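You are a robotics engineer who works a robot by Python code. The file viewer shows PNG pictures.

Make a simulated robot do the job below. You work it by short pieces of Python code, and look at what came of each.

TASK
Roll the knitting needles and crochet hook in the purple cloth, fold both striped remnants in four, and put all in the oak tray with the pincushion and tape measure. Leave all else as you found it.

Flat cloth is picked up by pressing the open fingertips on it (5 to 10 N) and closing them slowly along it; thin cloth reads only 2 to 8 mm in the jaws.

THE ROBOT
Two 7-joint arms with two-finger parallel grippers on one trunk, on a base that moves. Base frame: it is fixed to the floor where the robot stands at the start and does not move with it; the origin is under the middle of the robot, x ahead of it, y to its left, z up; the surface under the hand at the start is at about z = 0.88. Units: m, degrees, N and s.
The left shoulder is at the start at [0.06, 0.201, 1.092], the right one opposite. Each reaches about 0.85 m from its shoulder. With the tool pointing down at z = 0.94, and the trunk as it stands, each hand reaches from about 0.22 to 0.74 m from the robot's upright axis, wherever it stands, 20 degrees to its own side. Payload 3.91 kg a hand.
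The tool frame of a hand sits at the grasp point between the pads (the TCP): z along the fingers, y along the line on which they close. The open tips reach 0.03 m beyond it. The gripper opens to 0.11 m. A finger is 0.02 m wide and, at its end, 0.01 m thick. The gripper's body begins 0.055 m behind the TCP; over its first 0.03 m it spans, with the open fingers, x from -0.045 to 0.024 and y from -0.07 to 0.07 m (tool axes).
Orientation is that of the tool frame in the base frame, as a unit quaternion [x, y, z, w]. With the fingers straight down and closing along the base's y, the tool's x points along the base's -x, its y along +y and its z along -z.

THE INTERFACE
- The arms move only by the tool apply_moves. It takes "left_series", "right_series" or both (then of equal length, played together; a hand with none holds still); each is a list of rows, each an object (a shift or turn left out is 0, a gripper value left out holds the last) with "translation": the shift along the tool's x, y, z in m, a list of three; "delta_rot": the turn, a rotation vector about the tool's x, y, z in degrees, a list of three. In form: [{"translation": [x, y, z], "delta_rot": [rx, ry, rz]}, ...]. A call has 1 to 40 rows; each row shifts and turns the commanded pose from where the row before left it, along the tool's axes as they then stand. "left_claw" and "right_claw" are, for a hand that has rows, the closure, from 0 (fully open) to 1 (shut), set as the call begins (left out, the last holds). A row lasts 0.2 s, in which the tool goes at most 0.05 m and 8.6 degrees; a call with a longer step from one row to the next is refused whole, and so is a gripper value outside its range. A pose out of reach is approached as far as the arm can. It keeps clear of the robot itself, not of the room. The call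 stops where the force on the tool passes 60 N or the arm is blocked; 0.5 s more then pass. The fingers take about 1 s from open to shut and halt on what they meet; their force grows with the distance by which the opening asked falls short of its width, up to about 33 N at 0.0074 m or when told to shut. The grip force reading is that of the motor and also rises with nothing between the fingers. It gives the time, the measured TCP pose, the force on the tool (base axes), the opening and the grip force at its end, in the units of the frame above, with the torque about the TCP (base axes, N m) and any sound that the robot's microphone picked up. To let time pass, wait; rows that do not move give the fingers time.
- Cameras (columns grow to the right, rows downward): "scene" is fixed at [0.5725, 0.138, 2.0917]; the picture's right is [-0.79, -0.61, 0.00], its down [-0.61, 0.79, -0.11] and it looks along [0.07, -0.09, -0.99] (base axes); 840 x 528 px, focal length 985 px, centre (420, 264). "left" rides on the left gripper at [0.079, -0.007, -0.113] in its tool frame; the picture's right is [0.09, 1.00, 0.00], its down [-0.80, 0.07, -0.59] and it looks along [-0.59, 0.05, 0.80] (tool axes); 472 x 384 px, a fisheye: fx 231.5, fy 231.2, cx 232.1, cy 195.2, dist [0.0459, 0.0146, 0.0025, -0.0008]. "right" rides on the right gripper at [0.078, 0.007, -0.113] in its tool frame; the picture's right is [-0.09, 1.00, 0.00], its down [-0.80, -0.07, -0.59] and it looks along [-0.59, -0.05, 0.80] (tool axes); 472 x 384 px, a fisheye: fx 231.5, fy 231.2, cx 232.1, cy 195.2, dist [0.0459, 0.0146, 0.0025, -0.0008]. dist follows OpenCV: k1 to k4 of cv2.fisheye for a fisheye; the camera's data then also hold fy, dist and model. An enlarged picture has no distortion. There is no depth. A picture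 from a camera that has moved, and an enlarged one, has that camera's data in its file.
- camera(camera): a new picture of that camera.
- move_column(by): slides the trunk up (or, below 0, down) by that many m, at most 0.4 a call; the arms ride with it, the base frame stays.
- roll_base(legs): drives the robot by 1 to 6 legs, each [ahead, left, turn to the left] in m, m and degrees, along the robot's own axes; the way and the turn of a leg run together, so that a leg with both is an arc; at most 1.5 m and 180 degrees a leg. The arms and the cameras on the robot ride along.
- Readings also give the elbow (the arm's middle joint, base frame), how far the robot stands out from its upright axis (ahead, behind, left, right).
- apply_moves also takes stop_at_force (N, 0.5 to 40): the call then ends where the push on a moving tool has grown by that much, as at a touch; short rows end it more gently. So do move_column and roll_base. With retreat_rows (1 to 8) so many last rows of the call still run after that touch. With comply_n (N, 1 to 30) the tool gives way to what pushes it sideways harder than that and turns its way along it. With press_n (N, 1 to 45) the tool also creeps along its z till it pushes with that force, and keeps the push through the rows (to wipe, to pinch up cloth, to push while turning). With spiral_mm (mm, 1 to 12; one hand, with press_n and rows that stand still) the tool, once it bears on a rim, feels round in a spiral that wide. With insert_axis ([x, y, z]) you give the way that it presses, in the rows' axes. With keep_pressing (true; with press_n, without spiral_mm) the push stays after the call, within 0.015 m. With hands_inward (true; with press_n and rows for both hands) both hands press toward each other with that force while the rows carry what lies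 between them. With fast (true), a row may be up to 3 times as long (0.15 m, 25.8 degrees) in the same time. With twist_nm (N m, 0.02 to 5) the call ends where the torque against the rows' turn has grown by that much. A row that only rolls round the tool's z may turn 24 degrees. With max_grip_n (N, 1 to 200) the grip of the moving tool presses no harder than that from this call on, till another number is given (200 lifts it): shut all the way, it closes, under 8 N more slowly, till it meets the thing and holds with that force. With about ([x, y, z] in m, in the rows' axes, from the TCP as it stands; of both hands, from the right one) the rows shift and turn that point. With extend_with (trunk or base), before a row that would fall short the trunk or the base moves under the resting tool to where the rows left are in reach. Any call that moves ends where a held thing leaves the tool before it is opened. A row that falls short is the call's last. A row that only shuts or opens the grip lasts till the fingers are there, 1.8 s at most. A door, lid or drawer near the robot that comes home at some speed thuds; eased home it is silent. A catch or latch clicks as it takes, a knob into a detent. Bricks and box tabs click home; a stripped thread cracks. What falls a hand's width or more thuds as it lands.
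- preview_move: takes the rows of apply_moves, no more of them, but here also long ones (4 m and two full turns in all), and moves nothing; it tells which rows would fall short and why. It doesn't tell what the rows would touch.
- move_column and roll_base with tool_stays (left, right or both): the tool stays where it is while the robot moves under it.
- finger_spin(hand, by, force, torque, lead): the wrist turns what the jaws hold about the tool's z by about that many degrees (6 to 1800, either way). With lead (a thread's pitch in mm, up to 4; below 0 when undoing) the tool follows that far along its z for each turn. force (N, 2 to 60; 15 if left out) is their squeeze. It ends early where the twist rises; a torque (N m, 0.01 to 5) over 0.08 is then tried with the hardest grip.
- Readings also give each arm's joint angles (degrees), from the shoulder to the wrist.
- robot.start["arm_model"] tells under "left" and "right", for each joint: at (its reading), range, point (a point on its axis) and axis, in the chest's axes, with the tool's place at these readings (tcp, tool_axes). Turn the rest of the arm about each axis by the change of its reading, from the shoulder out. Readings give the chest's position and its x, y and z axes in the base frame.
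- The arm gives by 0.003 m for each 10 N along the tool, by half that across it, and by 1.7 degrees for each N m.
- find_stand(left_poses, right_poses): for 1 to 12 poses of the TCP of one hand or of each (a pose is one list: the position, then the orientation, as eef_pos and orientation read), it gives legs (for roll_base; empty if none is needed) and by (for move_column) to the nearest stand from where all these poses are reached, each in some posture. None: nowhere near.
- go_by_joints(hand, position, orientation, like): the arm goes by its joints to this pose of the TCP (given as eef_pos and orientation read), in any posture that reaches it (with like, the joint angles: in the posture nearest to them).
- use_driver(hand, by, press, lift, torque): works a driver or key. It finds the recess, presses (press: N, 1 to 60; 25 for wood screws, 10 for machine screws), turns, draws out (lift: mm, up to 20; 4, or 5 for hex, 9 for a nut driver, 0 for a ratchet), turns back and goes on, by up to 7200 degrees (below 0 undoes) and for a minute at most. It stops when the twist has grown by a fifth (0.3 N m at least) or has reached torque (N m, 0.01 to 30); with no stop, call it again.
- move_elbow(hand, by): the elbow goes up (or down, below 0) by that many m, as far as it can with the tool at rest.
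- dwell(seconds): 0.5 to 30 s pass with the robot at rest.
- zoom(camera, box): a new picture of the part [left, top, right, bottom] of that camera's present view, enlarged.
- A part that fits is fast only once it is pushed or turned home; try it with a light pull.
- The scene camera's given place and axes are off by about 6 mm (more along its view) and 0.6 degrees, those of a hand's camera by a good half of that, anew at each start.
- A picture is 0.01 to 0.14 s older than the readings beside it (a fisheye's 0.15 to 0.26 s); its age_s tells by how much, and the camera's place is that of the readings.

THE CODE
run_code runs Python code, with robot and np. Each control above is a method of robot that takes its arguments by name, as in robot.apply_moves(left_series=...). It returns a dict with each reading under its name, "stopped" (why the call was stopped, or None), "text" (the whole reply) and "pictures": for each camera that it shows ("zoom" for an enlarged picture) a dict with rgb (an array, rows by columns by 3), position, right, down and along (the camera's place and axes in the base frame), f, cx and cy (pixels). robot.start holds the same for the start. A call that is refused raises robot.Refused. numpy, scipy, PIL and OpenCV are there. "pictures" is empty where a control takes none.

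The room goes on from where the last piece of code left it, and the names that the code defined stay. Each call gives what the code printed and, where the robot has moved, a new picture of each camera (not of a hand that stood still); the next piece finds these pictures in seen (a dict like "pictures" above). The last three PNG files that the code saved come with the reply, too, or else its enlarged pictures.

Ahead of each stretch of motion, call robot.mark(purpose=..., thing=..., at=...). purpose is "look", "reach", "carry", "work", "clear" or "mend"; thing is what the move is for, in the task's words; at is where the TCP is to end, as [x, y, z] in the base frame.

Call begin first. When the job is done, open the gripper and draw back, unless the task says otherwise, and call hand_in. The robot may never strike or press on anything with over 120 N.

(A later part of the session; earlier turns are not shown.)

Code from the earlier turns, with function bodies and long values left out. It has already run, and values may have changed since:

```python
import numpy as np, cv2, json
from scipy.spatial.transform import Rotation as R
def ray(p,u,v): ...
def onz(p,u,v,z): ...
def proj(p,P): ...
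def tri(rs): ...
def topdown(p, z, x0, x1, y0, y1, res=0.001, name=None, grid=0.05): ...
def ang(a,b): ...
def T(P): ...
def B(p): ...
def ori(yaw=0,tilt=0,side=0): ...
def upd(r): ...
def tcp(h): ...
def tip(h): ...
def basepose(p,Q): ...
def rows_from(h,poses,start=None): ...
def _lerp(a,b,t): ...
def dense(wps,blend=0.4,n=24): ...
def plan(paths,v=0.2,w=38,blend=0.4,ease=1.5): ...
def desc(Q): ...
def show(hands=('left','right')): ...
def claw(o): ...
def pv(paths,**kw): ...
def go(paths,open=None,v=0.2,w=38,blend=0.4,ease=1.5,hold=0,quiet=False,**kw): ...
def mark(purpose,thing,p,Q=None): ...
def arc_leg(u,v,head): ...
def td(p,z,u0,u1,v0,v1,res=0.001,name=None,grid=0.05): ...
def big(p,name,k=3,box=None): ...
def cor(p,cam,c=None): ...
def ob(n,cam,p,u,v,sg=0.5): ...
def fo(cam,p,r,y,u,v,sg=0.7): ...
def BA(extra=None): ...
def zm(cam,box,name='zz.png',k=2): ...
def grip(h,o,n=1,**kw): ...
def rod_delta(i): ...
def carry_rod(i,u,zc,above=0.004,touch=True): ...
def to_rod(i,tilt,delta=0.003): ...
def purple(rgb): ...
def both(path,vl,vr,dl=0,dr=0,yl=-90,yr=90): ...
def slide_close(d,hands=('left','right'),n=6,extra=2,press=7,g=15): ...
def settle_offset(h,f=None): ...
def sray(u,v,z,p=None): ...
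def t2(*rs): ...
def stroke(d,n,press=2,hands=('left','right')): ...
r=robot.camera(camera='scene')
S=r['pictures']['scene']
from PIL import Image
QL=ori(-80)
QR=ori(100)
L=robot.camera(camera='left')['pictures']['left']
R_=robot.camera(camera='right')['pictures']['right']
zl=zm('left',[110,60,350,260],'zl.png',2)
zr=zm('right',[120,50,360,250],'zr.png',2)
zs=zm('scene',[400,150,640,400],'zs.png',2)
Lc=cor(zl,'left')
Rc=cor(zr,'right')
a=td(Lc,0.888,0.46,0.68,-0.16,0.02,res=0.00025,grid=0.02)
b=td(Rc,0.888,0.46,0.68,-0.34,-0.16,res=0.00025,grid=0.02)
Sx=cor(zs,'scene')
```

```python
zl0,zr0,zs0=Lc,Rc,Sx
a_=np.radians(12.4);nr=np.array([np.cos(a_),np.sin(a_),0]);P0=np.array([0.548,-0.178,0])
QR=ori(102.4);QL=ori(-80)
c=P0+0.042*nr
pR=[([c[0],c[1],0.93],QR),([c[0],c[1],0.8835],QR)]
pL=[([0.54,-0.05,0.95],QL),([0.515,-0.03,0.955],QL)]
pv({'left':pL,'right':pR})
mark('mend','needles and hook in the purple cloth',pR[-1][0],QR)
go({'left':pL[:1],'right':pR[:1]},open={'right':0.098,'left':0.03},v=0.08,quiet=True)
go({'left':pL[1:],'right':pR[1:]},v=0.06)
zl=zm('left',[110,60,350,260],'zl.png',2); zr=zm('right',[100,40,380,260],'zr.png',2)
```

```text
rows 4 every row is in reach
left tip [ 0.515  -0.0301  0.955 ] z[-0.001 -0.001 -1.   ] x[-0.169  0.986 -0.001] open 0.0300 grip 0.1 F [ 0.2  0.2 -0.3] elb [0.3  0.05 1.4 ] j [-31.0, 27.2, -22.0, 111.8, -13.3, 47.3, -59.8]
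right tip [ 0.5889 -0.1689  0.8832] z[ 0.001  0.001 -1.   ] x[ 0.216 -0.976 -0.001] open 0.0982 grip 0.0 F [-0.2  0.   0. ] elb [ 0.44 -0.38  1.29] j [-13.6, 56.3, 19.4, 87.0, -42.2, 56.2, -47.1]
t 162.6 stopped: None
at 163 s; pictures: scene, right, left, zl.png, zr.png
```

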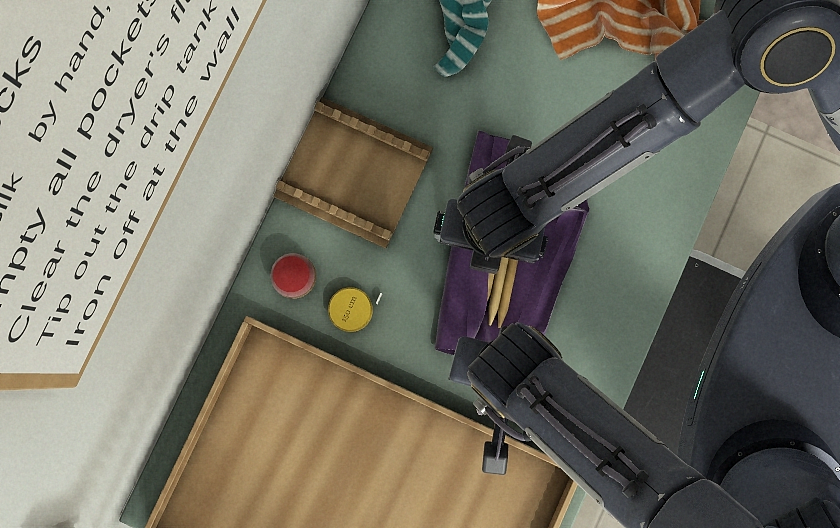

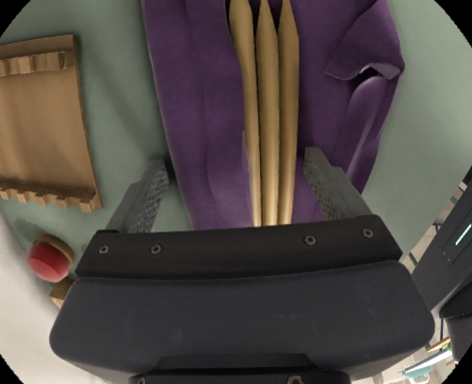

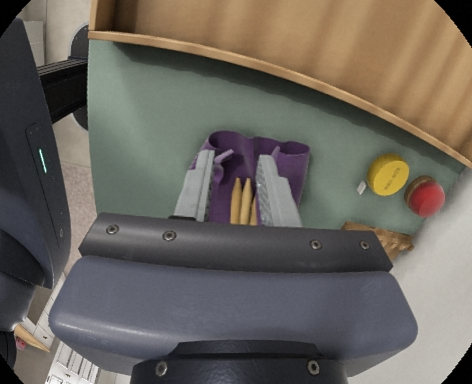

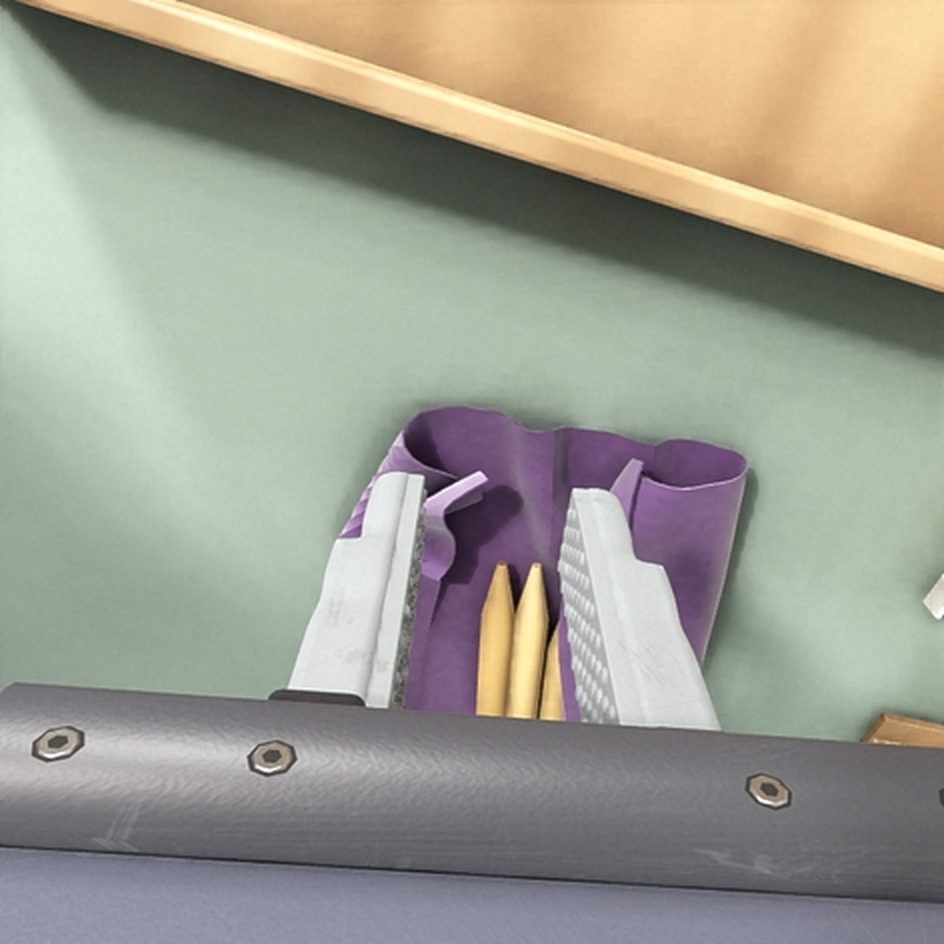

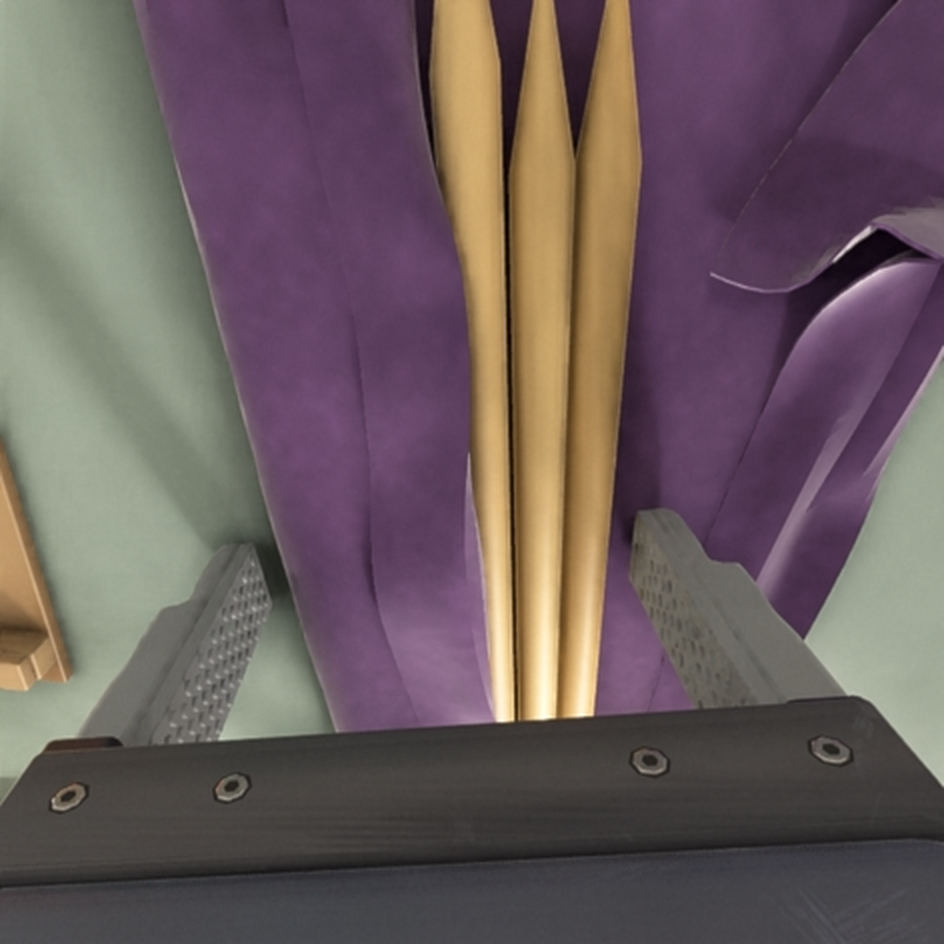

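```python
zl1,zr1=cor(zl,'left'),cor(zr,'right')
c=P0+0.047*nr
mark('mend','needles and hook in the purple cloth',[c[0],c[1],0.8835],QR)
go({'right':[([c[0],c[1],0.8835],QR)]},open={'right':0.062},v=0.004,hold=2,max_grip_n=7)
zr=zm('right',[100,0,380,260],'zr.png',2)
zs=zm('scene',[400,110,640,380],'zs.png',1)
```

```text
right tip [ 0.594  -0.1675  0.8832] z[ 0.004 -0.001 -1.   ] x[ 0.216 -0.976  0.002] open 0.0628 grip 0.3 F [-0.5 -0.1 -0.3] elb [ 0.44 -0.38  1.29] j [-13.8, 56.9, 19.2, 85.6, -42.1, 56.8, -47.5]
t 167.4 stopped: None
at 167 s; pictures: scene, right, zr.png, zs.png
```

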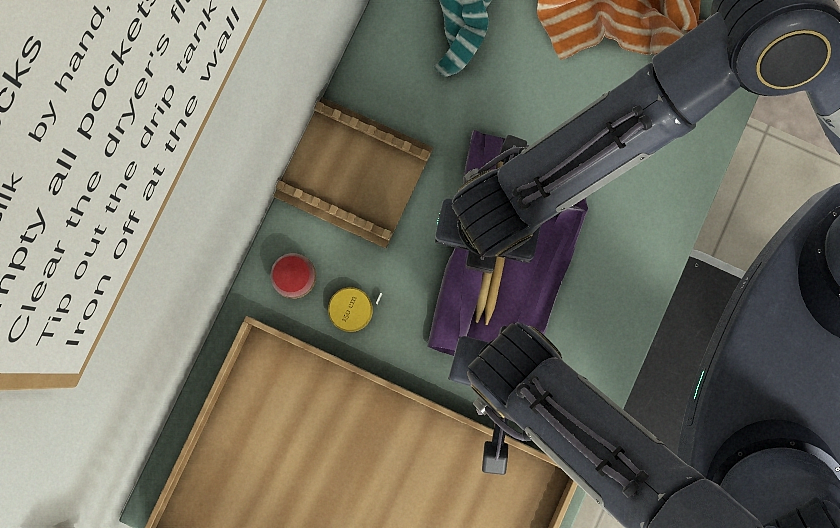

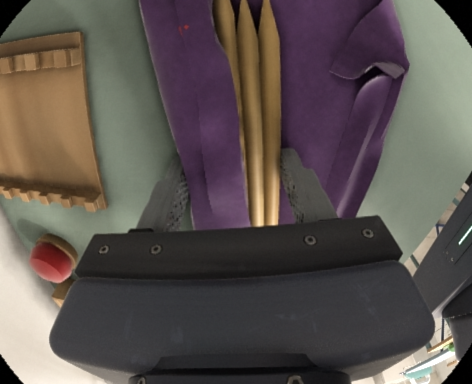

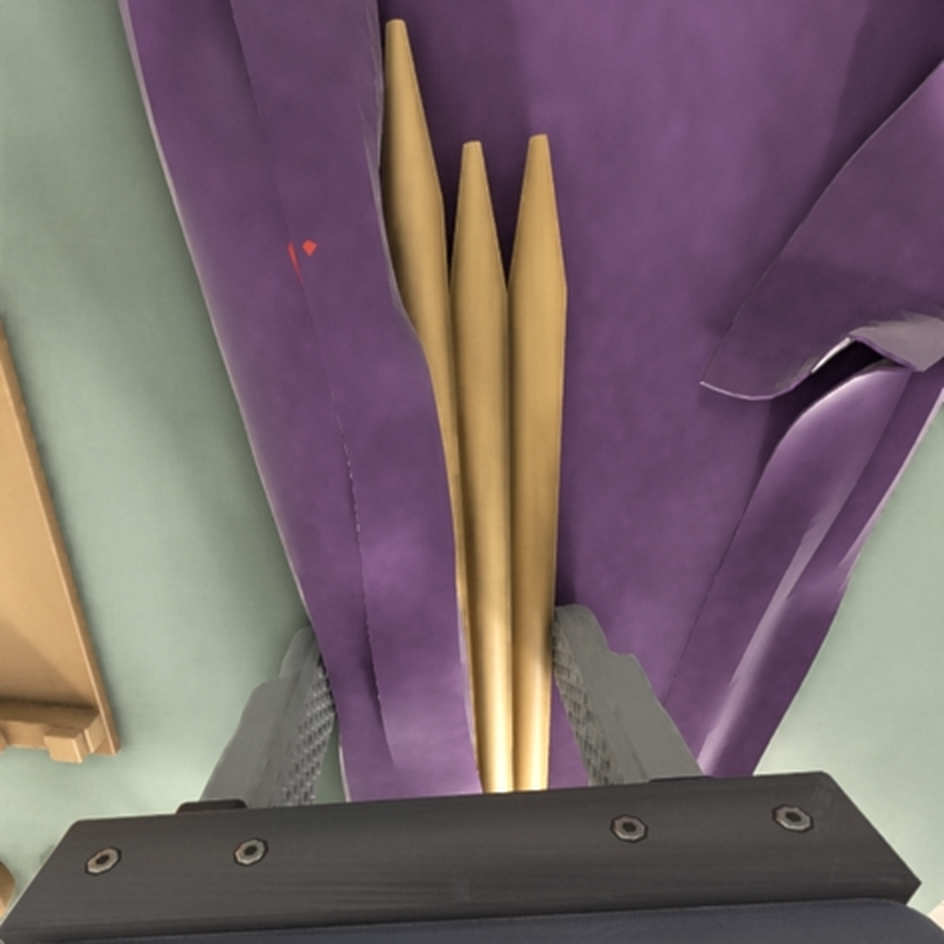

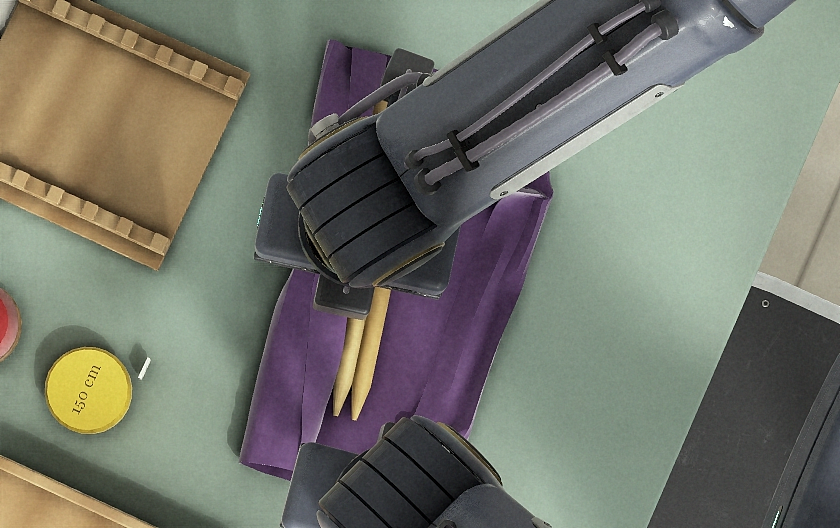

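```python
c=P0+0.054*nr
mark('mend','needles and hook in the purple cloth',[c[0],c[1],0.8835],QR)
go({'right':[([c[0],c[1],0.8835],QR)]},open={'right':0.047},v=0.012,hold=1,max_grip_n=7)
zr=zm('right',[100,0,380,260],'zr.png',2)
zs=zm('scene',[400,110,640,380],'zs.png',1)
zl=zm('left',[170,100,330,240],'zl.png',2)
```

```text
right tip [ 0.6006 -0.1663  0.8841] z[ 0.001 -0.001 -1.   ] x[ 0.216 -0.976  0.002] open 0.0581 grip 5.2 F [-0.8 -0.3  1.9] elb [ 0.44 -0.38  1.29] j [-13.8, 57.6, 19.3, 83.8, -41.9, 57.8, -48.5]
t 173.5 stopped: None
at 175 s; pictures: scene, right, zr.png, zs.png, zl.png
```

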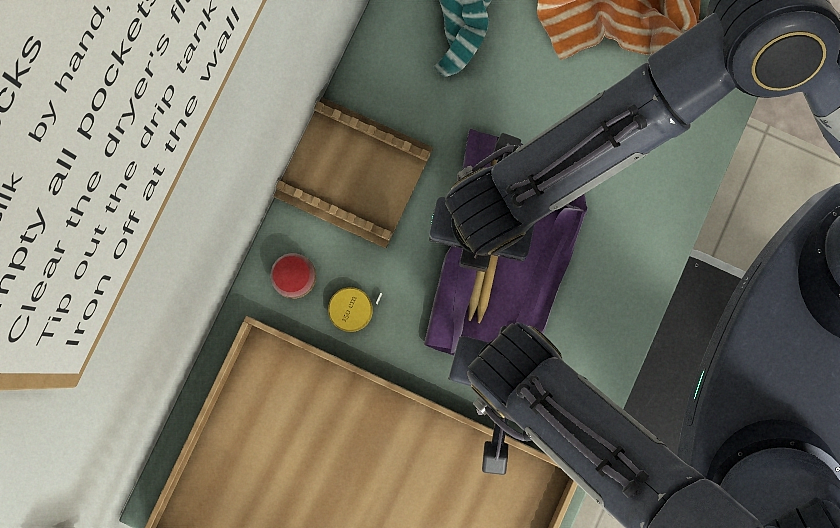

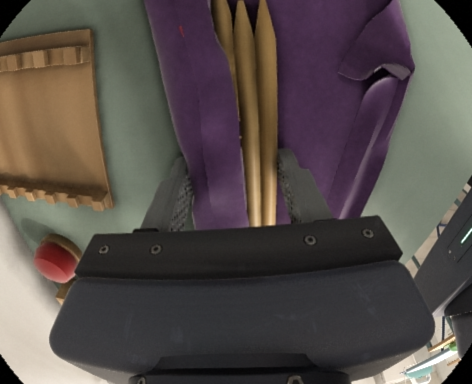

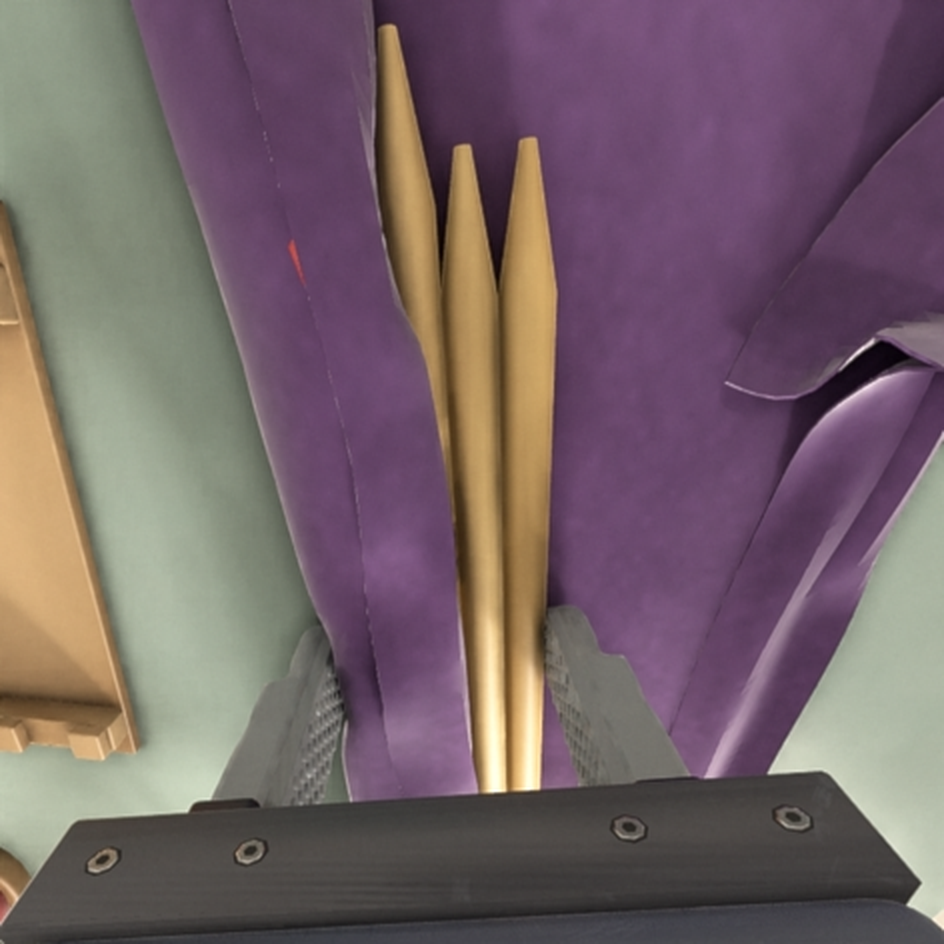

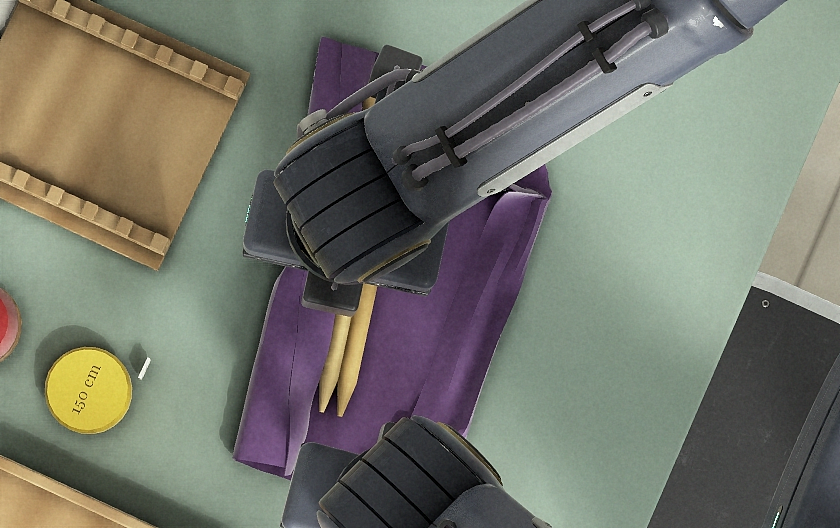

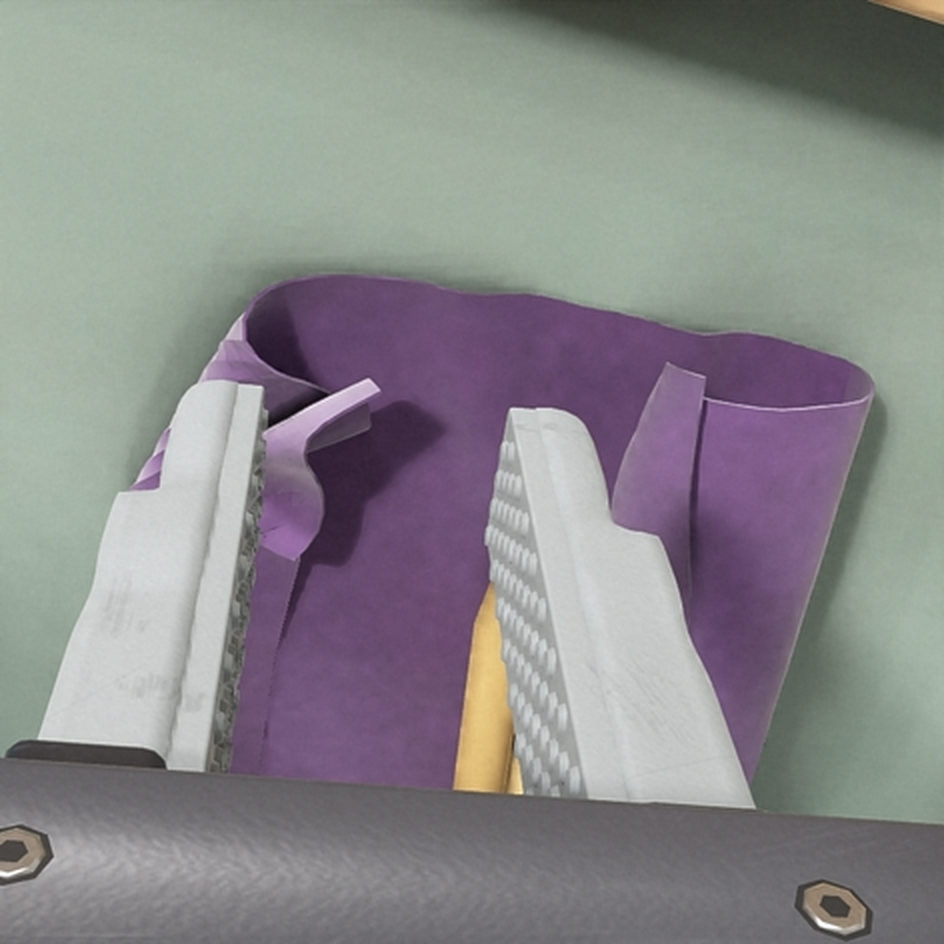

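```python
grip('right',0.046,n=2,max_grip_n=16)
zr=zm('right',[100,0,380,260],'zr.png',2)
zs=zm('scene',[400,110,640,380],'zs.png',1)
```

```text
right tip [ 0.6007 -0.1665  0.8844] z[ 0.001 -0.001 -1.   ] x[ 0.214 -0.977  0.002] open 0.0573 grip 13.4 F [-0.4 -0.1  2.6] elb [ 0.44 -0.38  1.29] j [-13.7, 57.6, 19.3, 83.8, -41.8, 57.8, -48.5]
t 182.7 stopped: None
at 184 s; pictures: scene, zr.png, zs.png
```

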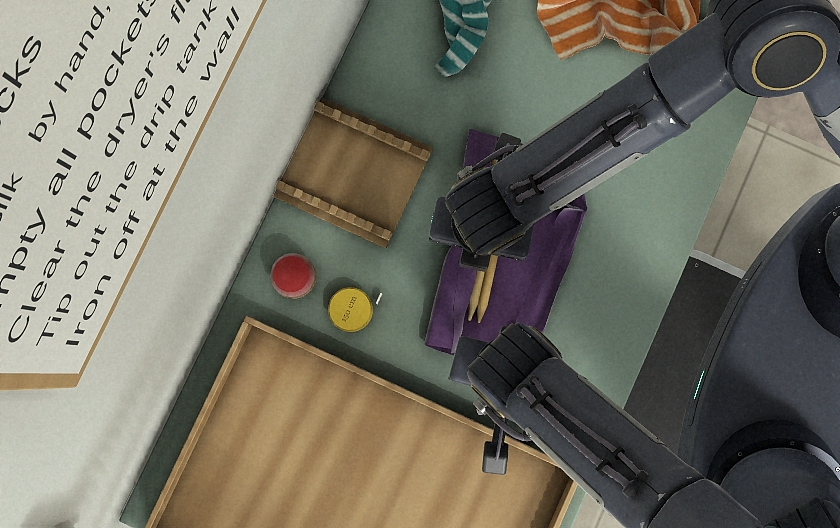

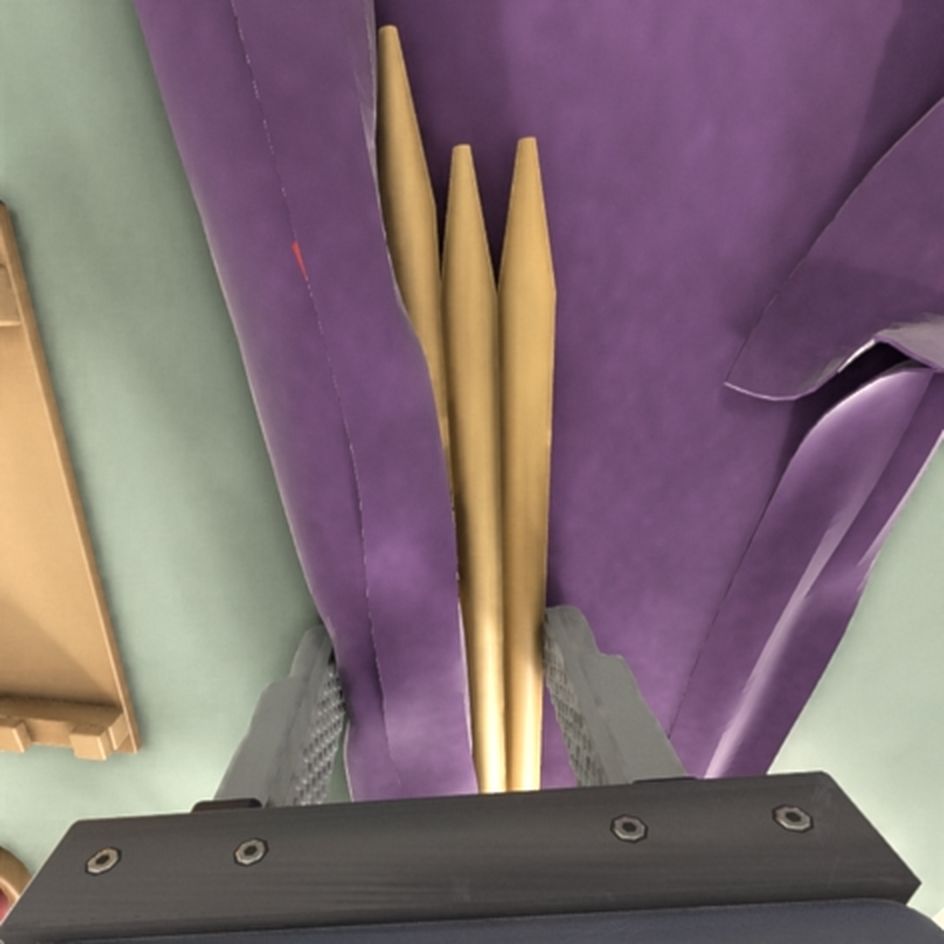

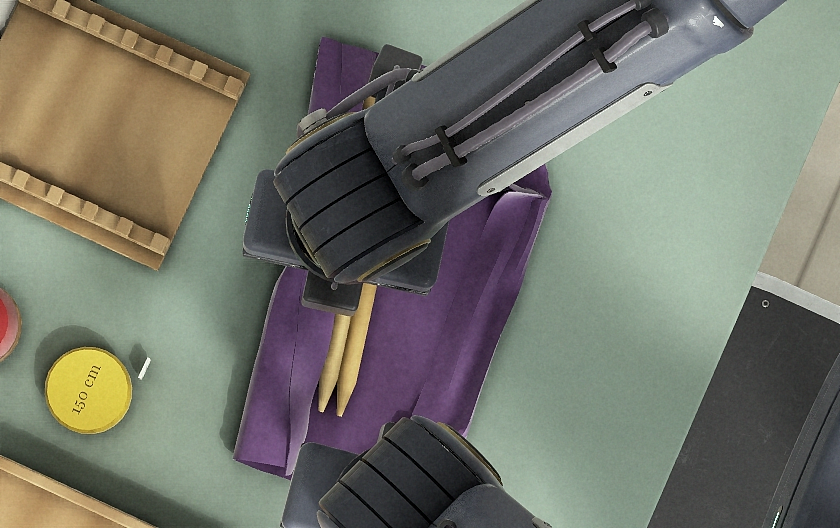

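```python
ax=np.array([-nr[1],nr[0],0])
p,_=tip('right');far=np.array([p[0],p[1],0.8845])+0.0286*nr
Qt=R.from_rotvec(ax*np.radians(12))*QR
c=far-0.021*(np.cos(np.radians(12))*nr-np.array([0,0,np.sin(np.radians(12))]))
mark('mend','needles and hook in the purple cloth',c,Qt)
go({'right':[(c,Qt)]},open={'right':0.041},v=0.02,w=14,hold=1,max_grip_n=12)
zr=zm('right',[100,0,380,260],'zr.png',2)
zs=zm('scene',[400,110,640,380],'zs.png',1)
```

```text
right tip [ 0.608  -0.164   0.8902] z[-0.207 -0.04  -0.978] x[ 0.216 -0.976 -0.005] open 0.0557 grip 10.1 F [-1.2 -0.2  5.3] elb [ 0.46 -0.36  1.25] j [-13.1, 65.1, 21.6, 67.7, -34.8, 75.4, -57.3]
t 186.5 stopped: None
at 188 s; pictures: scene, right, zr.png, zs.png
```

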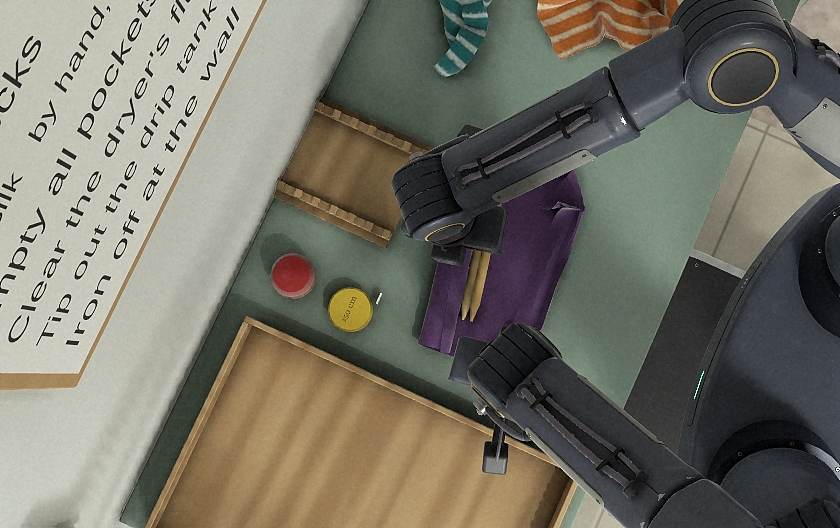

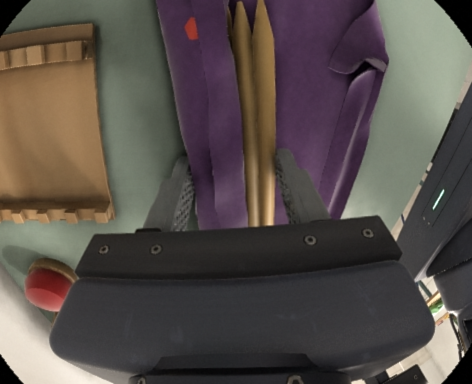

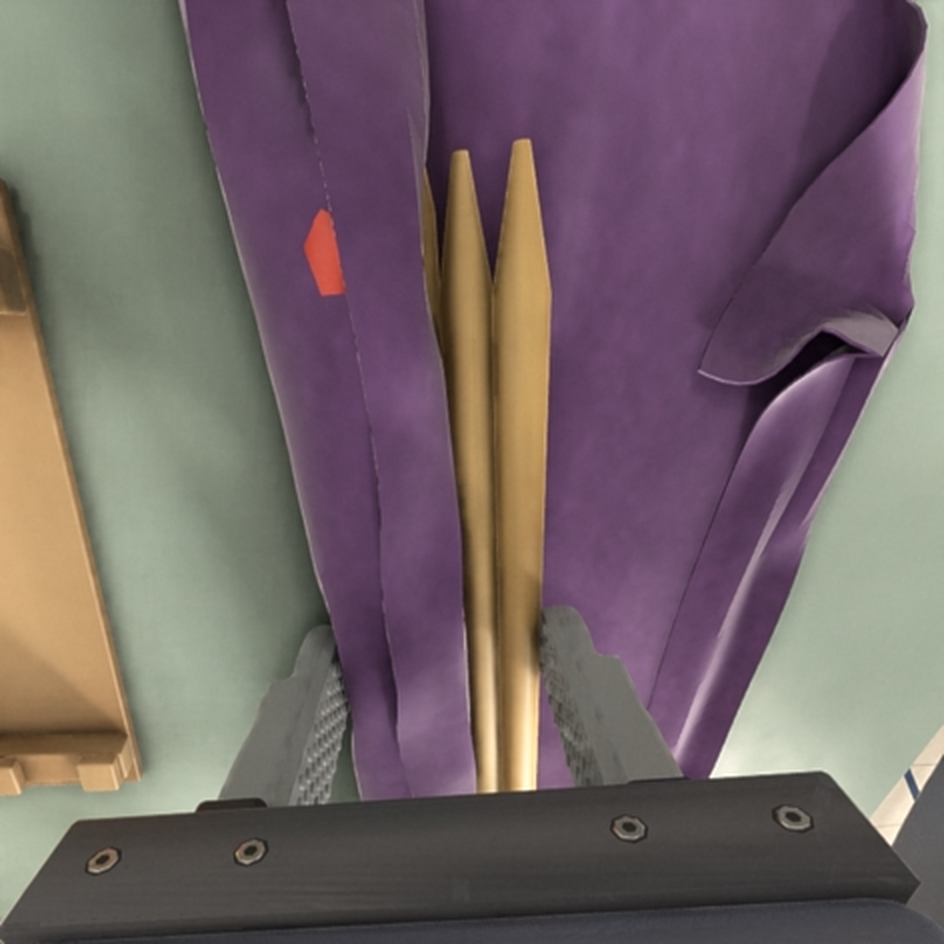

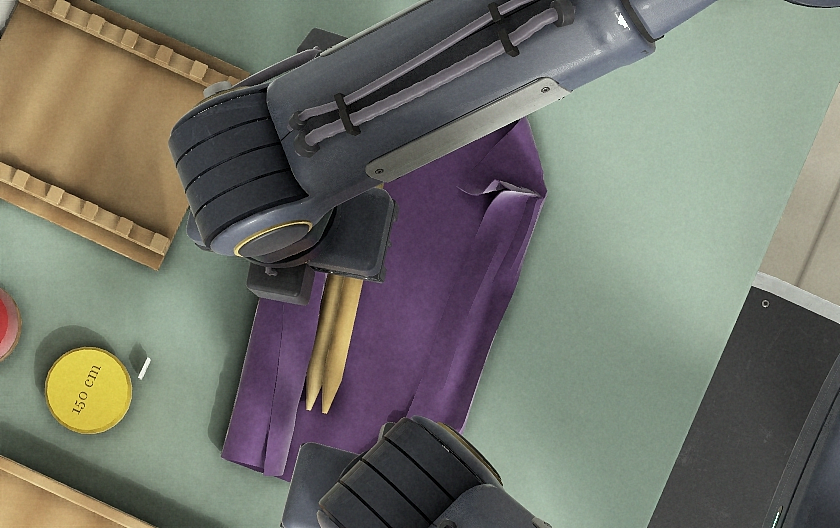

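```python
p,_=tip('right')
c=p+np.array([0,0,0.006])
mark('mend','needles and hook in the purple cloth',c,Qt)
go({'right':[(c,Qt)]},open={'right':0.041},v=0.012,hold=1,max_grip_n=8)
zr=zm('right',[100,0,380,260],'zr.png',2)
zs=zm('scene',[400,110,640,380],'zs.png',1)
```

```text
right tip [ 0.6091 -0.1648  0.8942] z[-0.201 -0.048 -0.978] x[ 0.207 -0.978  0.005] open 0.0407 grip 0.2 F [ 0.4 -0.5 -0.1] elb [ 0.46 -0.36  1.25] j [-13.5, 64.7, 21.3, 67.6, -34.9, 75.8, -56.7]
t 189.9 stopped: None
at 190 s; pictures: scene, right, zr.png, zs.png
```

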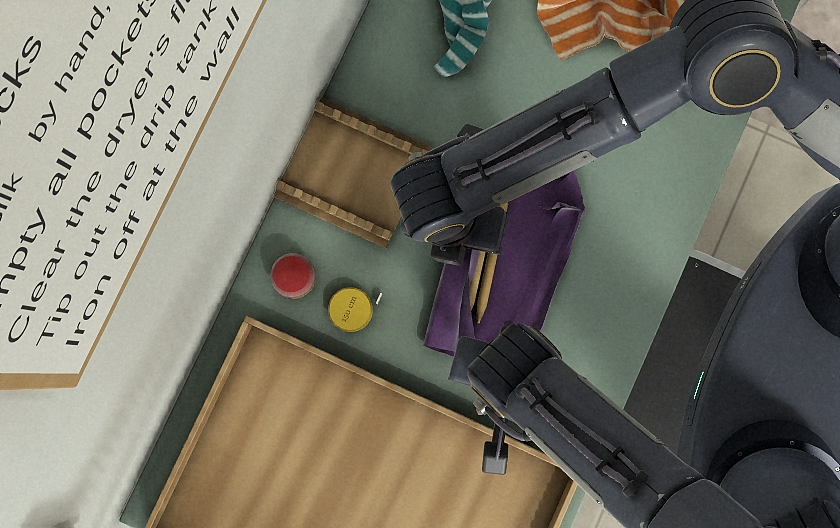

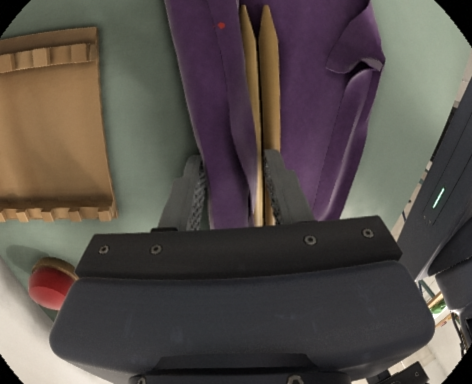

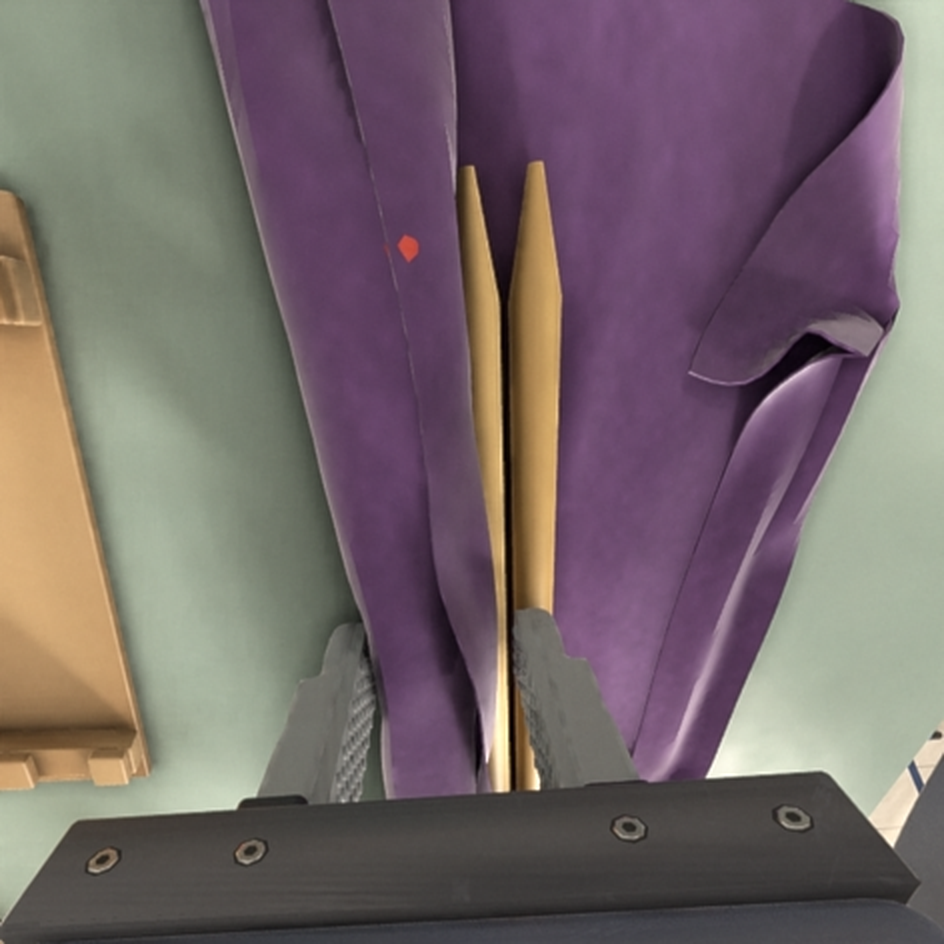

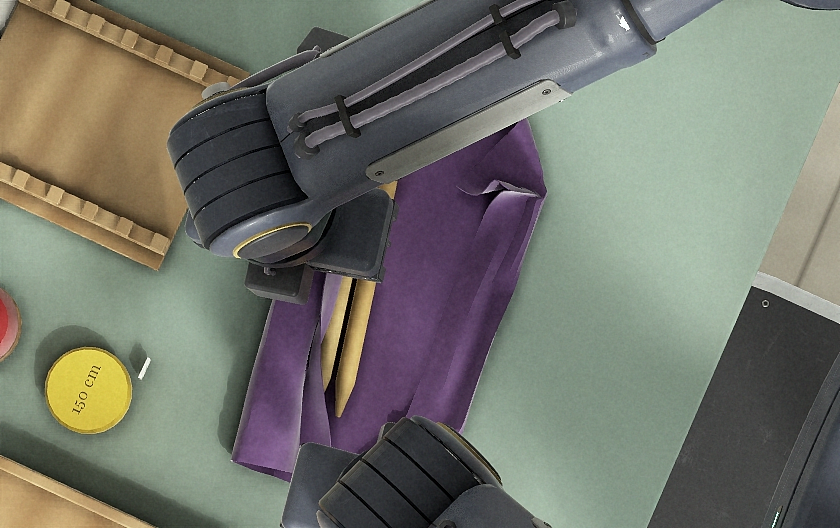

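```python
zr=zm('right',[130,0,340,230],'zr.png',2)
Rc=cor(zr,'right');Sx=cor(zs,'scene')
zl=zm('left',[170,100,330,240],'zl.png',2)
td(Rc,0.890,0.52,0.68,-0.32,-0.12,res=0.0002,grid=0.02,name='m.png')
td(Sx,0.890,0.46,0.68,-0.34,0.02,res=0.00025,grid=0.02,name='ms.png');
```

```text
at 190 s; pictures: zl.png, m.png, ms.png
```

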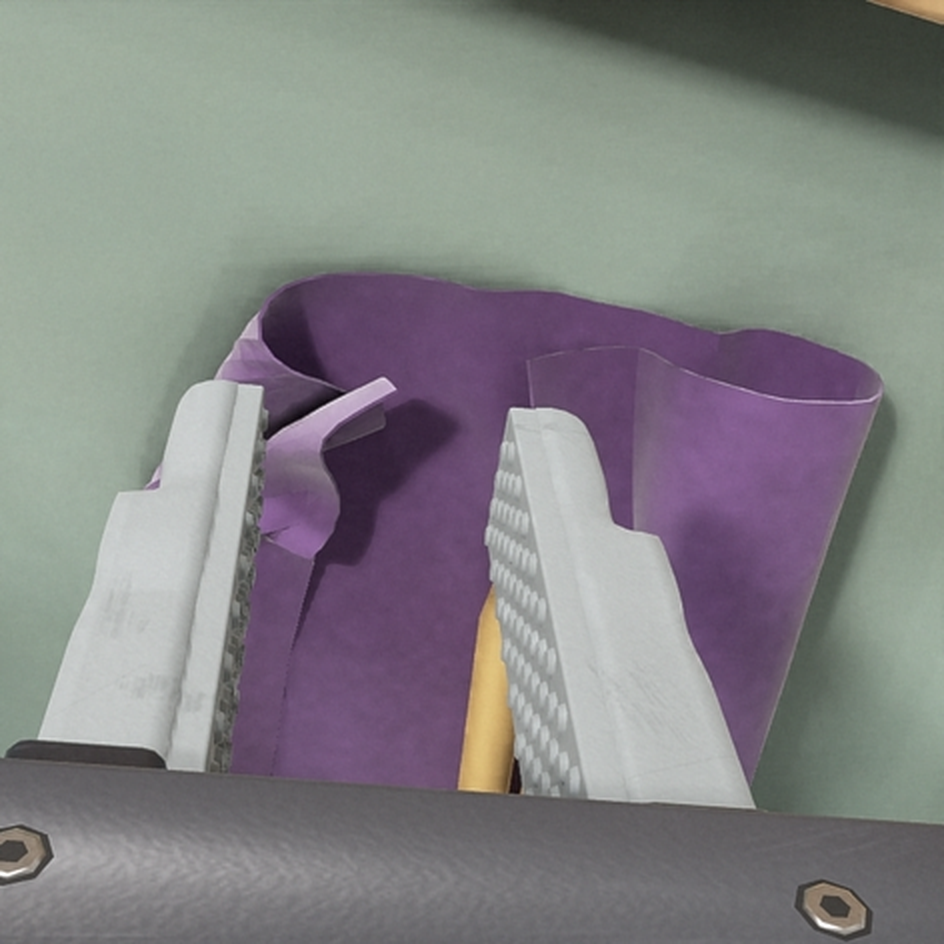

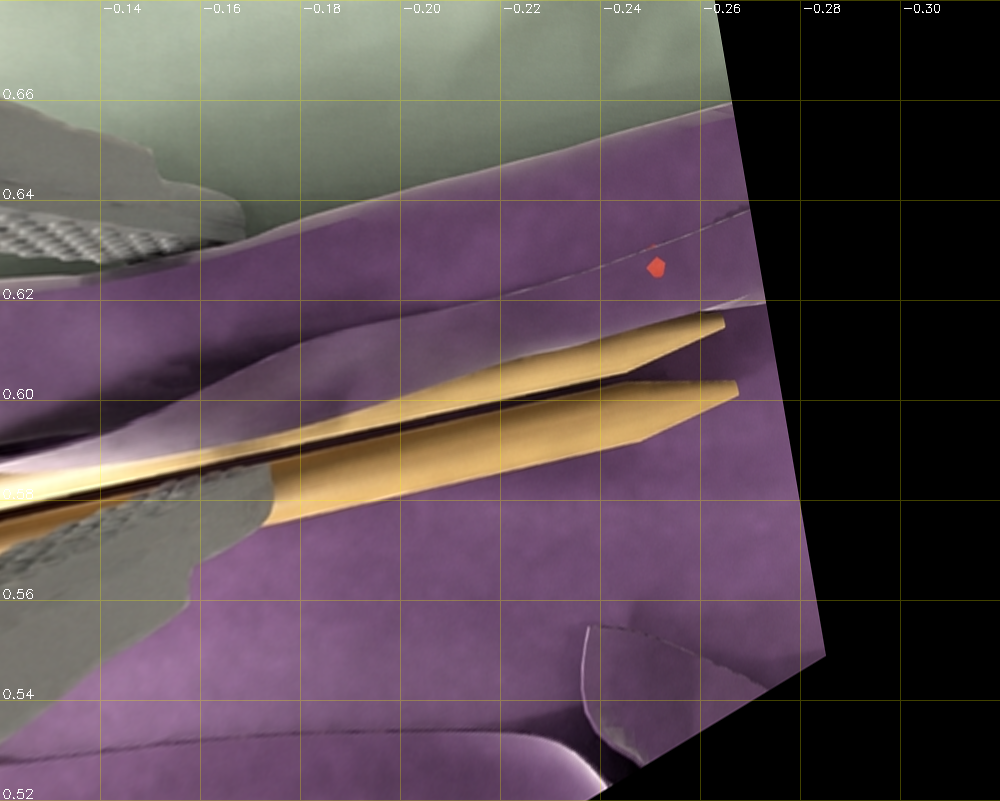

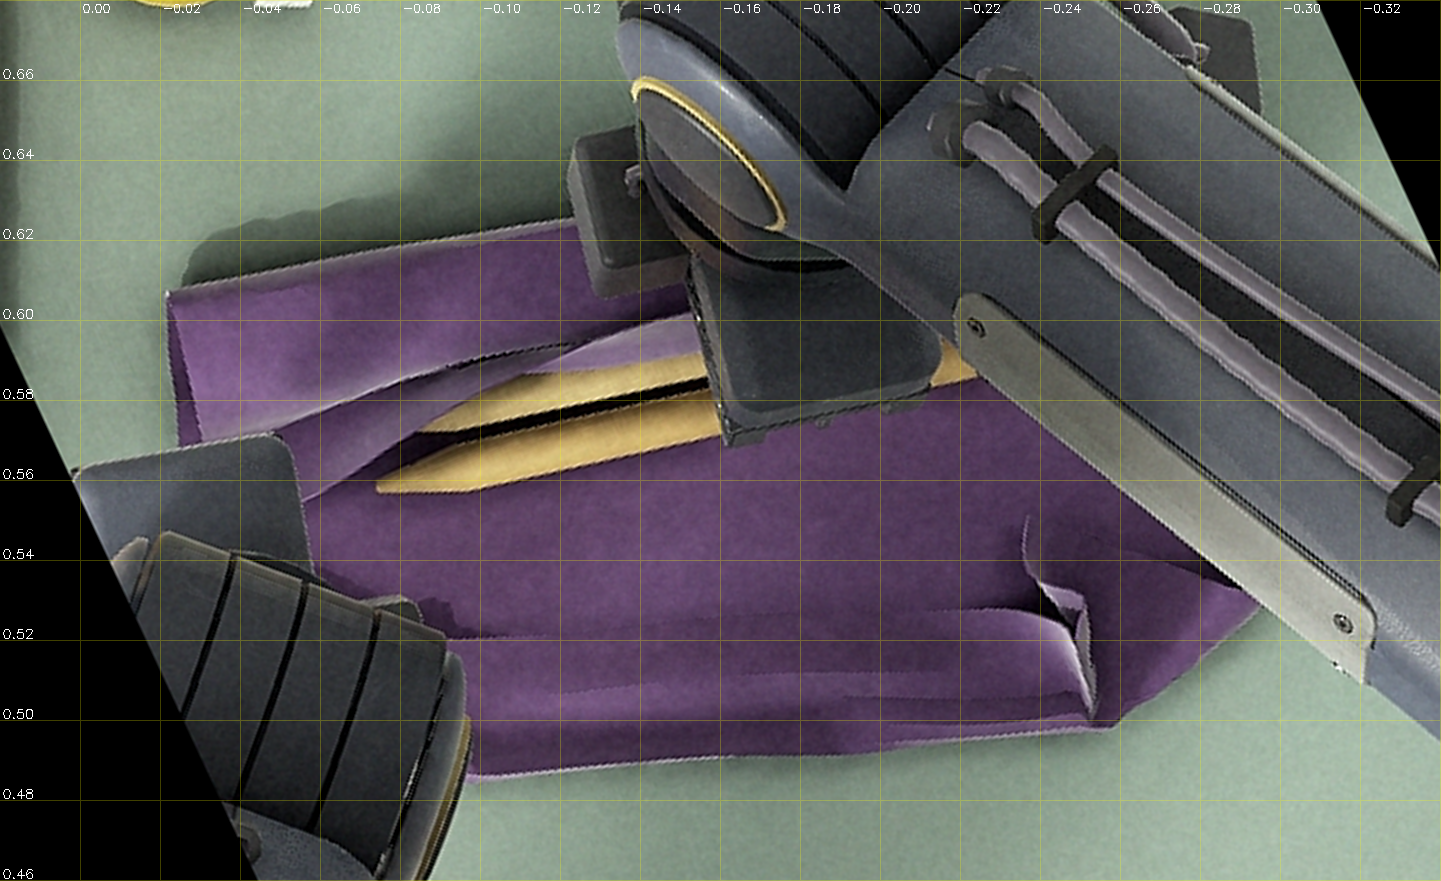

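```python
zr2,zs2=Rc,Sx
p,_=tip('right')
up=np.array([0,0,1.])
Q0=ori(102.4)
def farpose(x,z,ang,o=0.041,dv=0):
    Q=R.from_rotvec(ax*np.radians(ang))*ori(102.4)
    base=np.array([p[0],p[1],0])+0.0199*nr-0.057*nr
    f=base+x*nr+z*up+dv*ax
    return f-o/2*(np.cos(np.radians(ang))*nr-np.sin(np.radians(ang))*up),Q
path=[farpose(0.051,0.895,12),farpose(0.045,0.899,11),farpose(0.043,0.909,9),farpose(0.02,0.911,5,dv=-0.01),farpose(-0.005,0.911,0,dv=-0.02)]
path+=[([0.545,-0.215,0.945],ori(90))]
mark('mend','purple cloth',path[-1][0],path[-1][1])
go({'right':path},v=0.05,blend=0.25)
zr=zm('right',[110,20,370,250],'zr.png',2)
zs=zm('scene',[400,110,640,380],'zs.png',1)
```

```text
right tip [ 0.5444 -0.2153  0.945 ] z[ 0.001  0.006 -1.   ] x[ 0.005 -1.    -0.006] open 0.0407 grip 0.0 F [-0.2 -0.1 -0.1] elb [ 0.38 -0.43  1.35] j [-11.2, 41.2, 20.6, 99.6, -37.5, 57.4, -37.2]
t 193.5 stopped: None
at 193 s; pictures: scene, right, zr.png, zs.png
```

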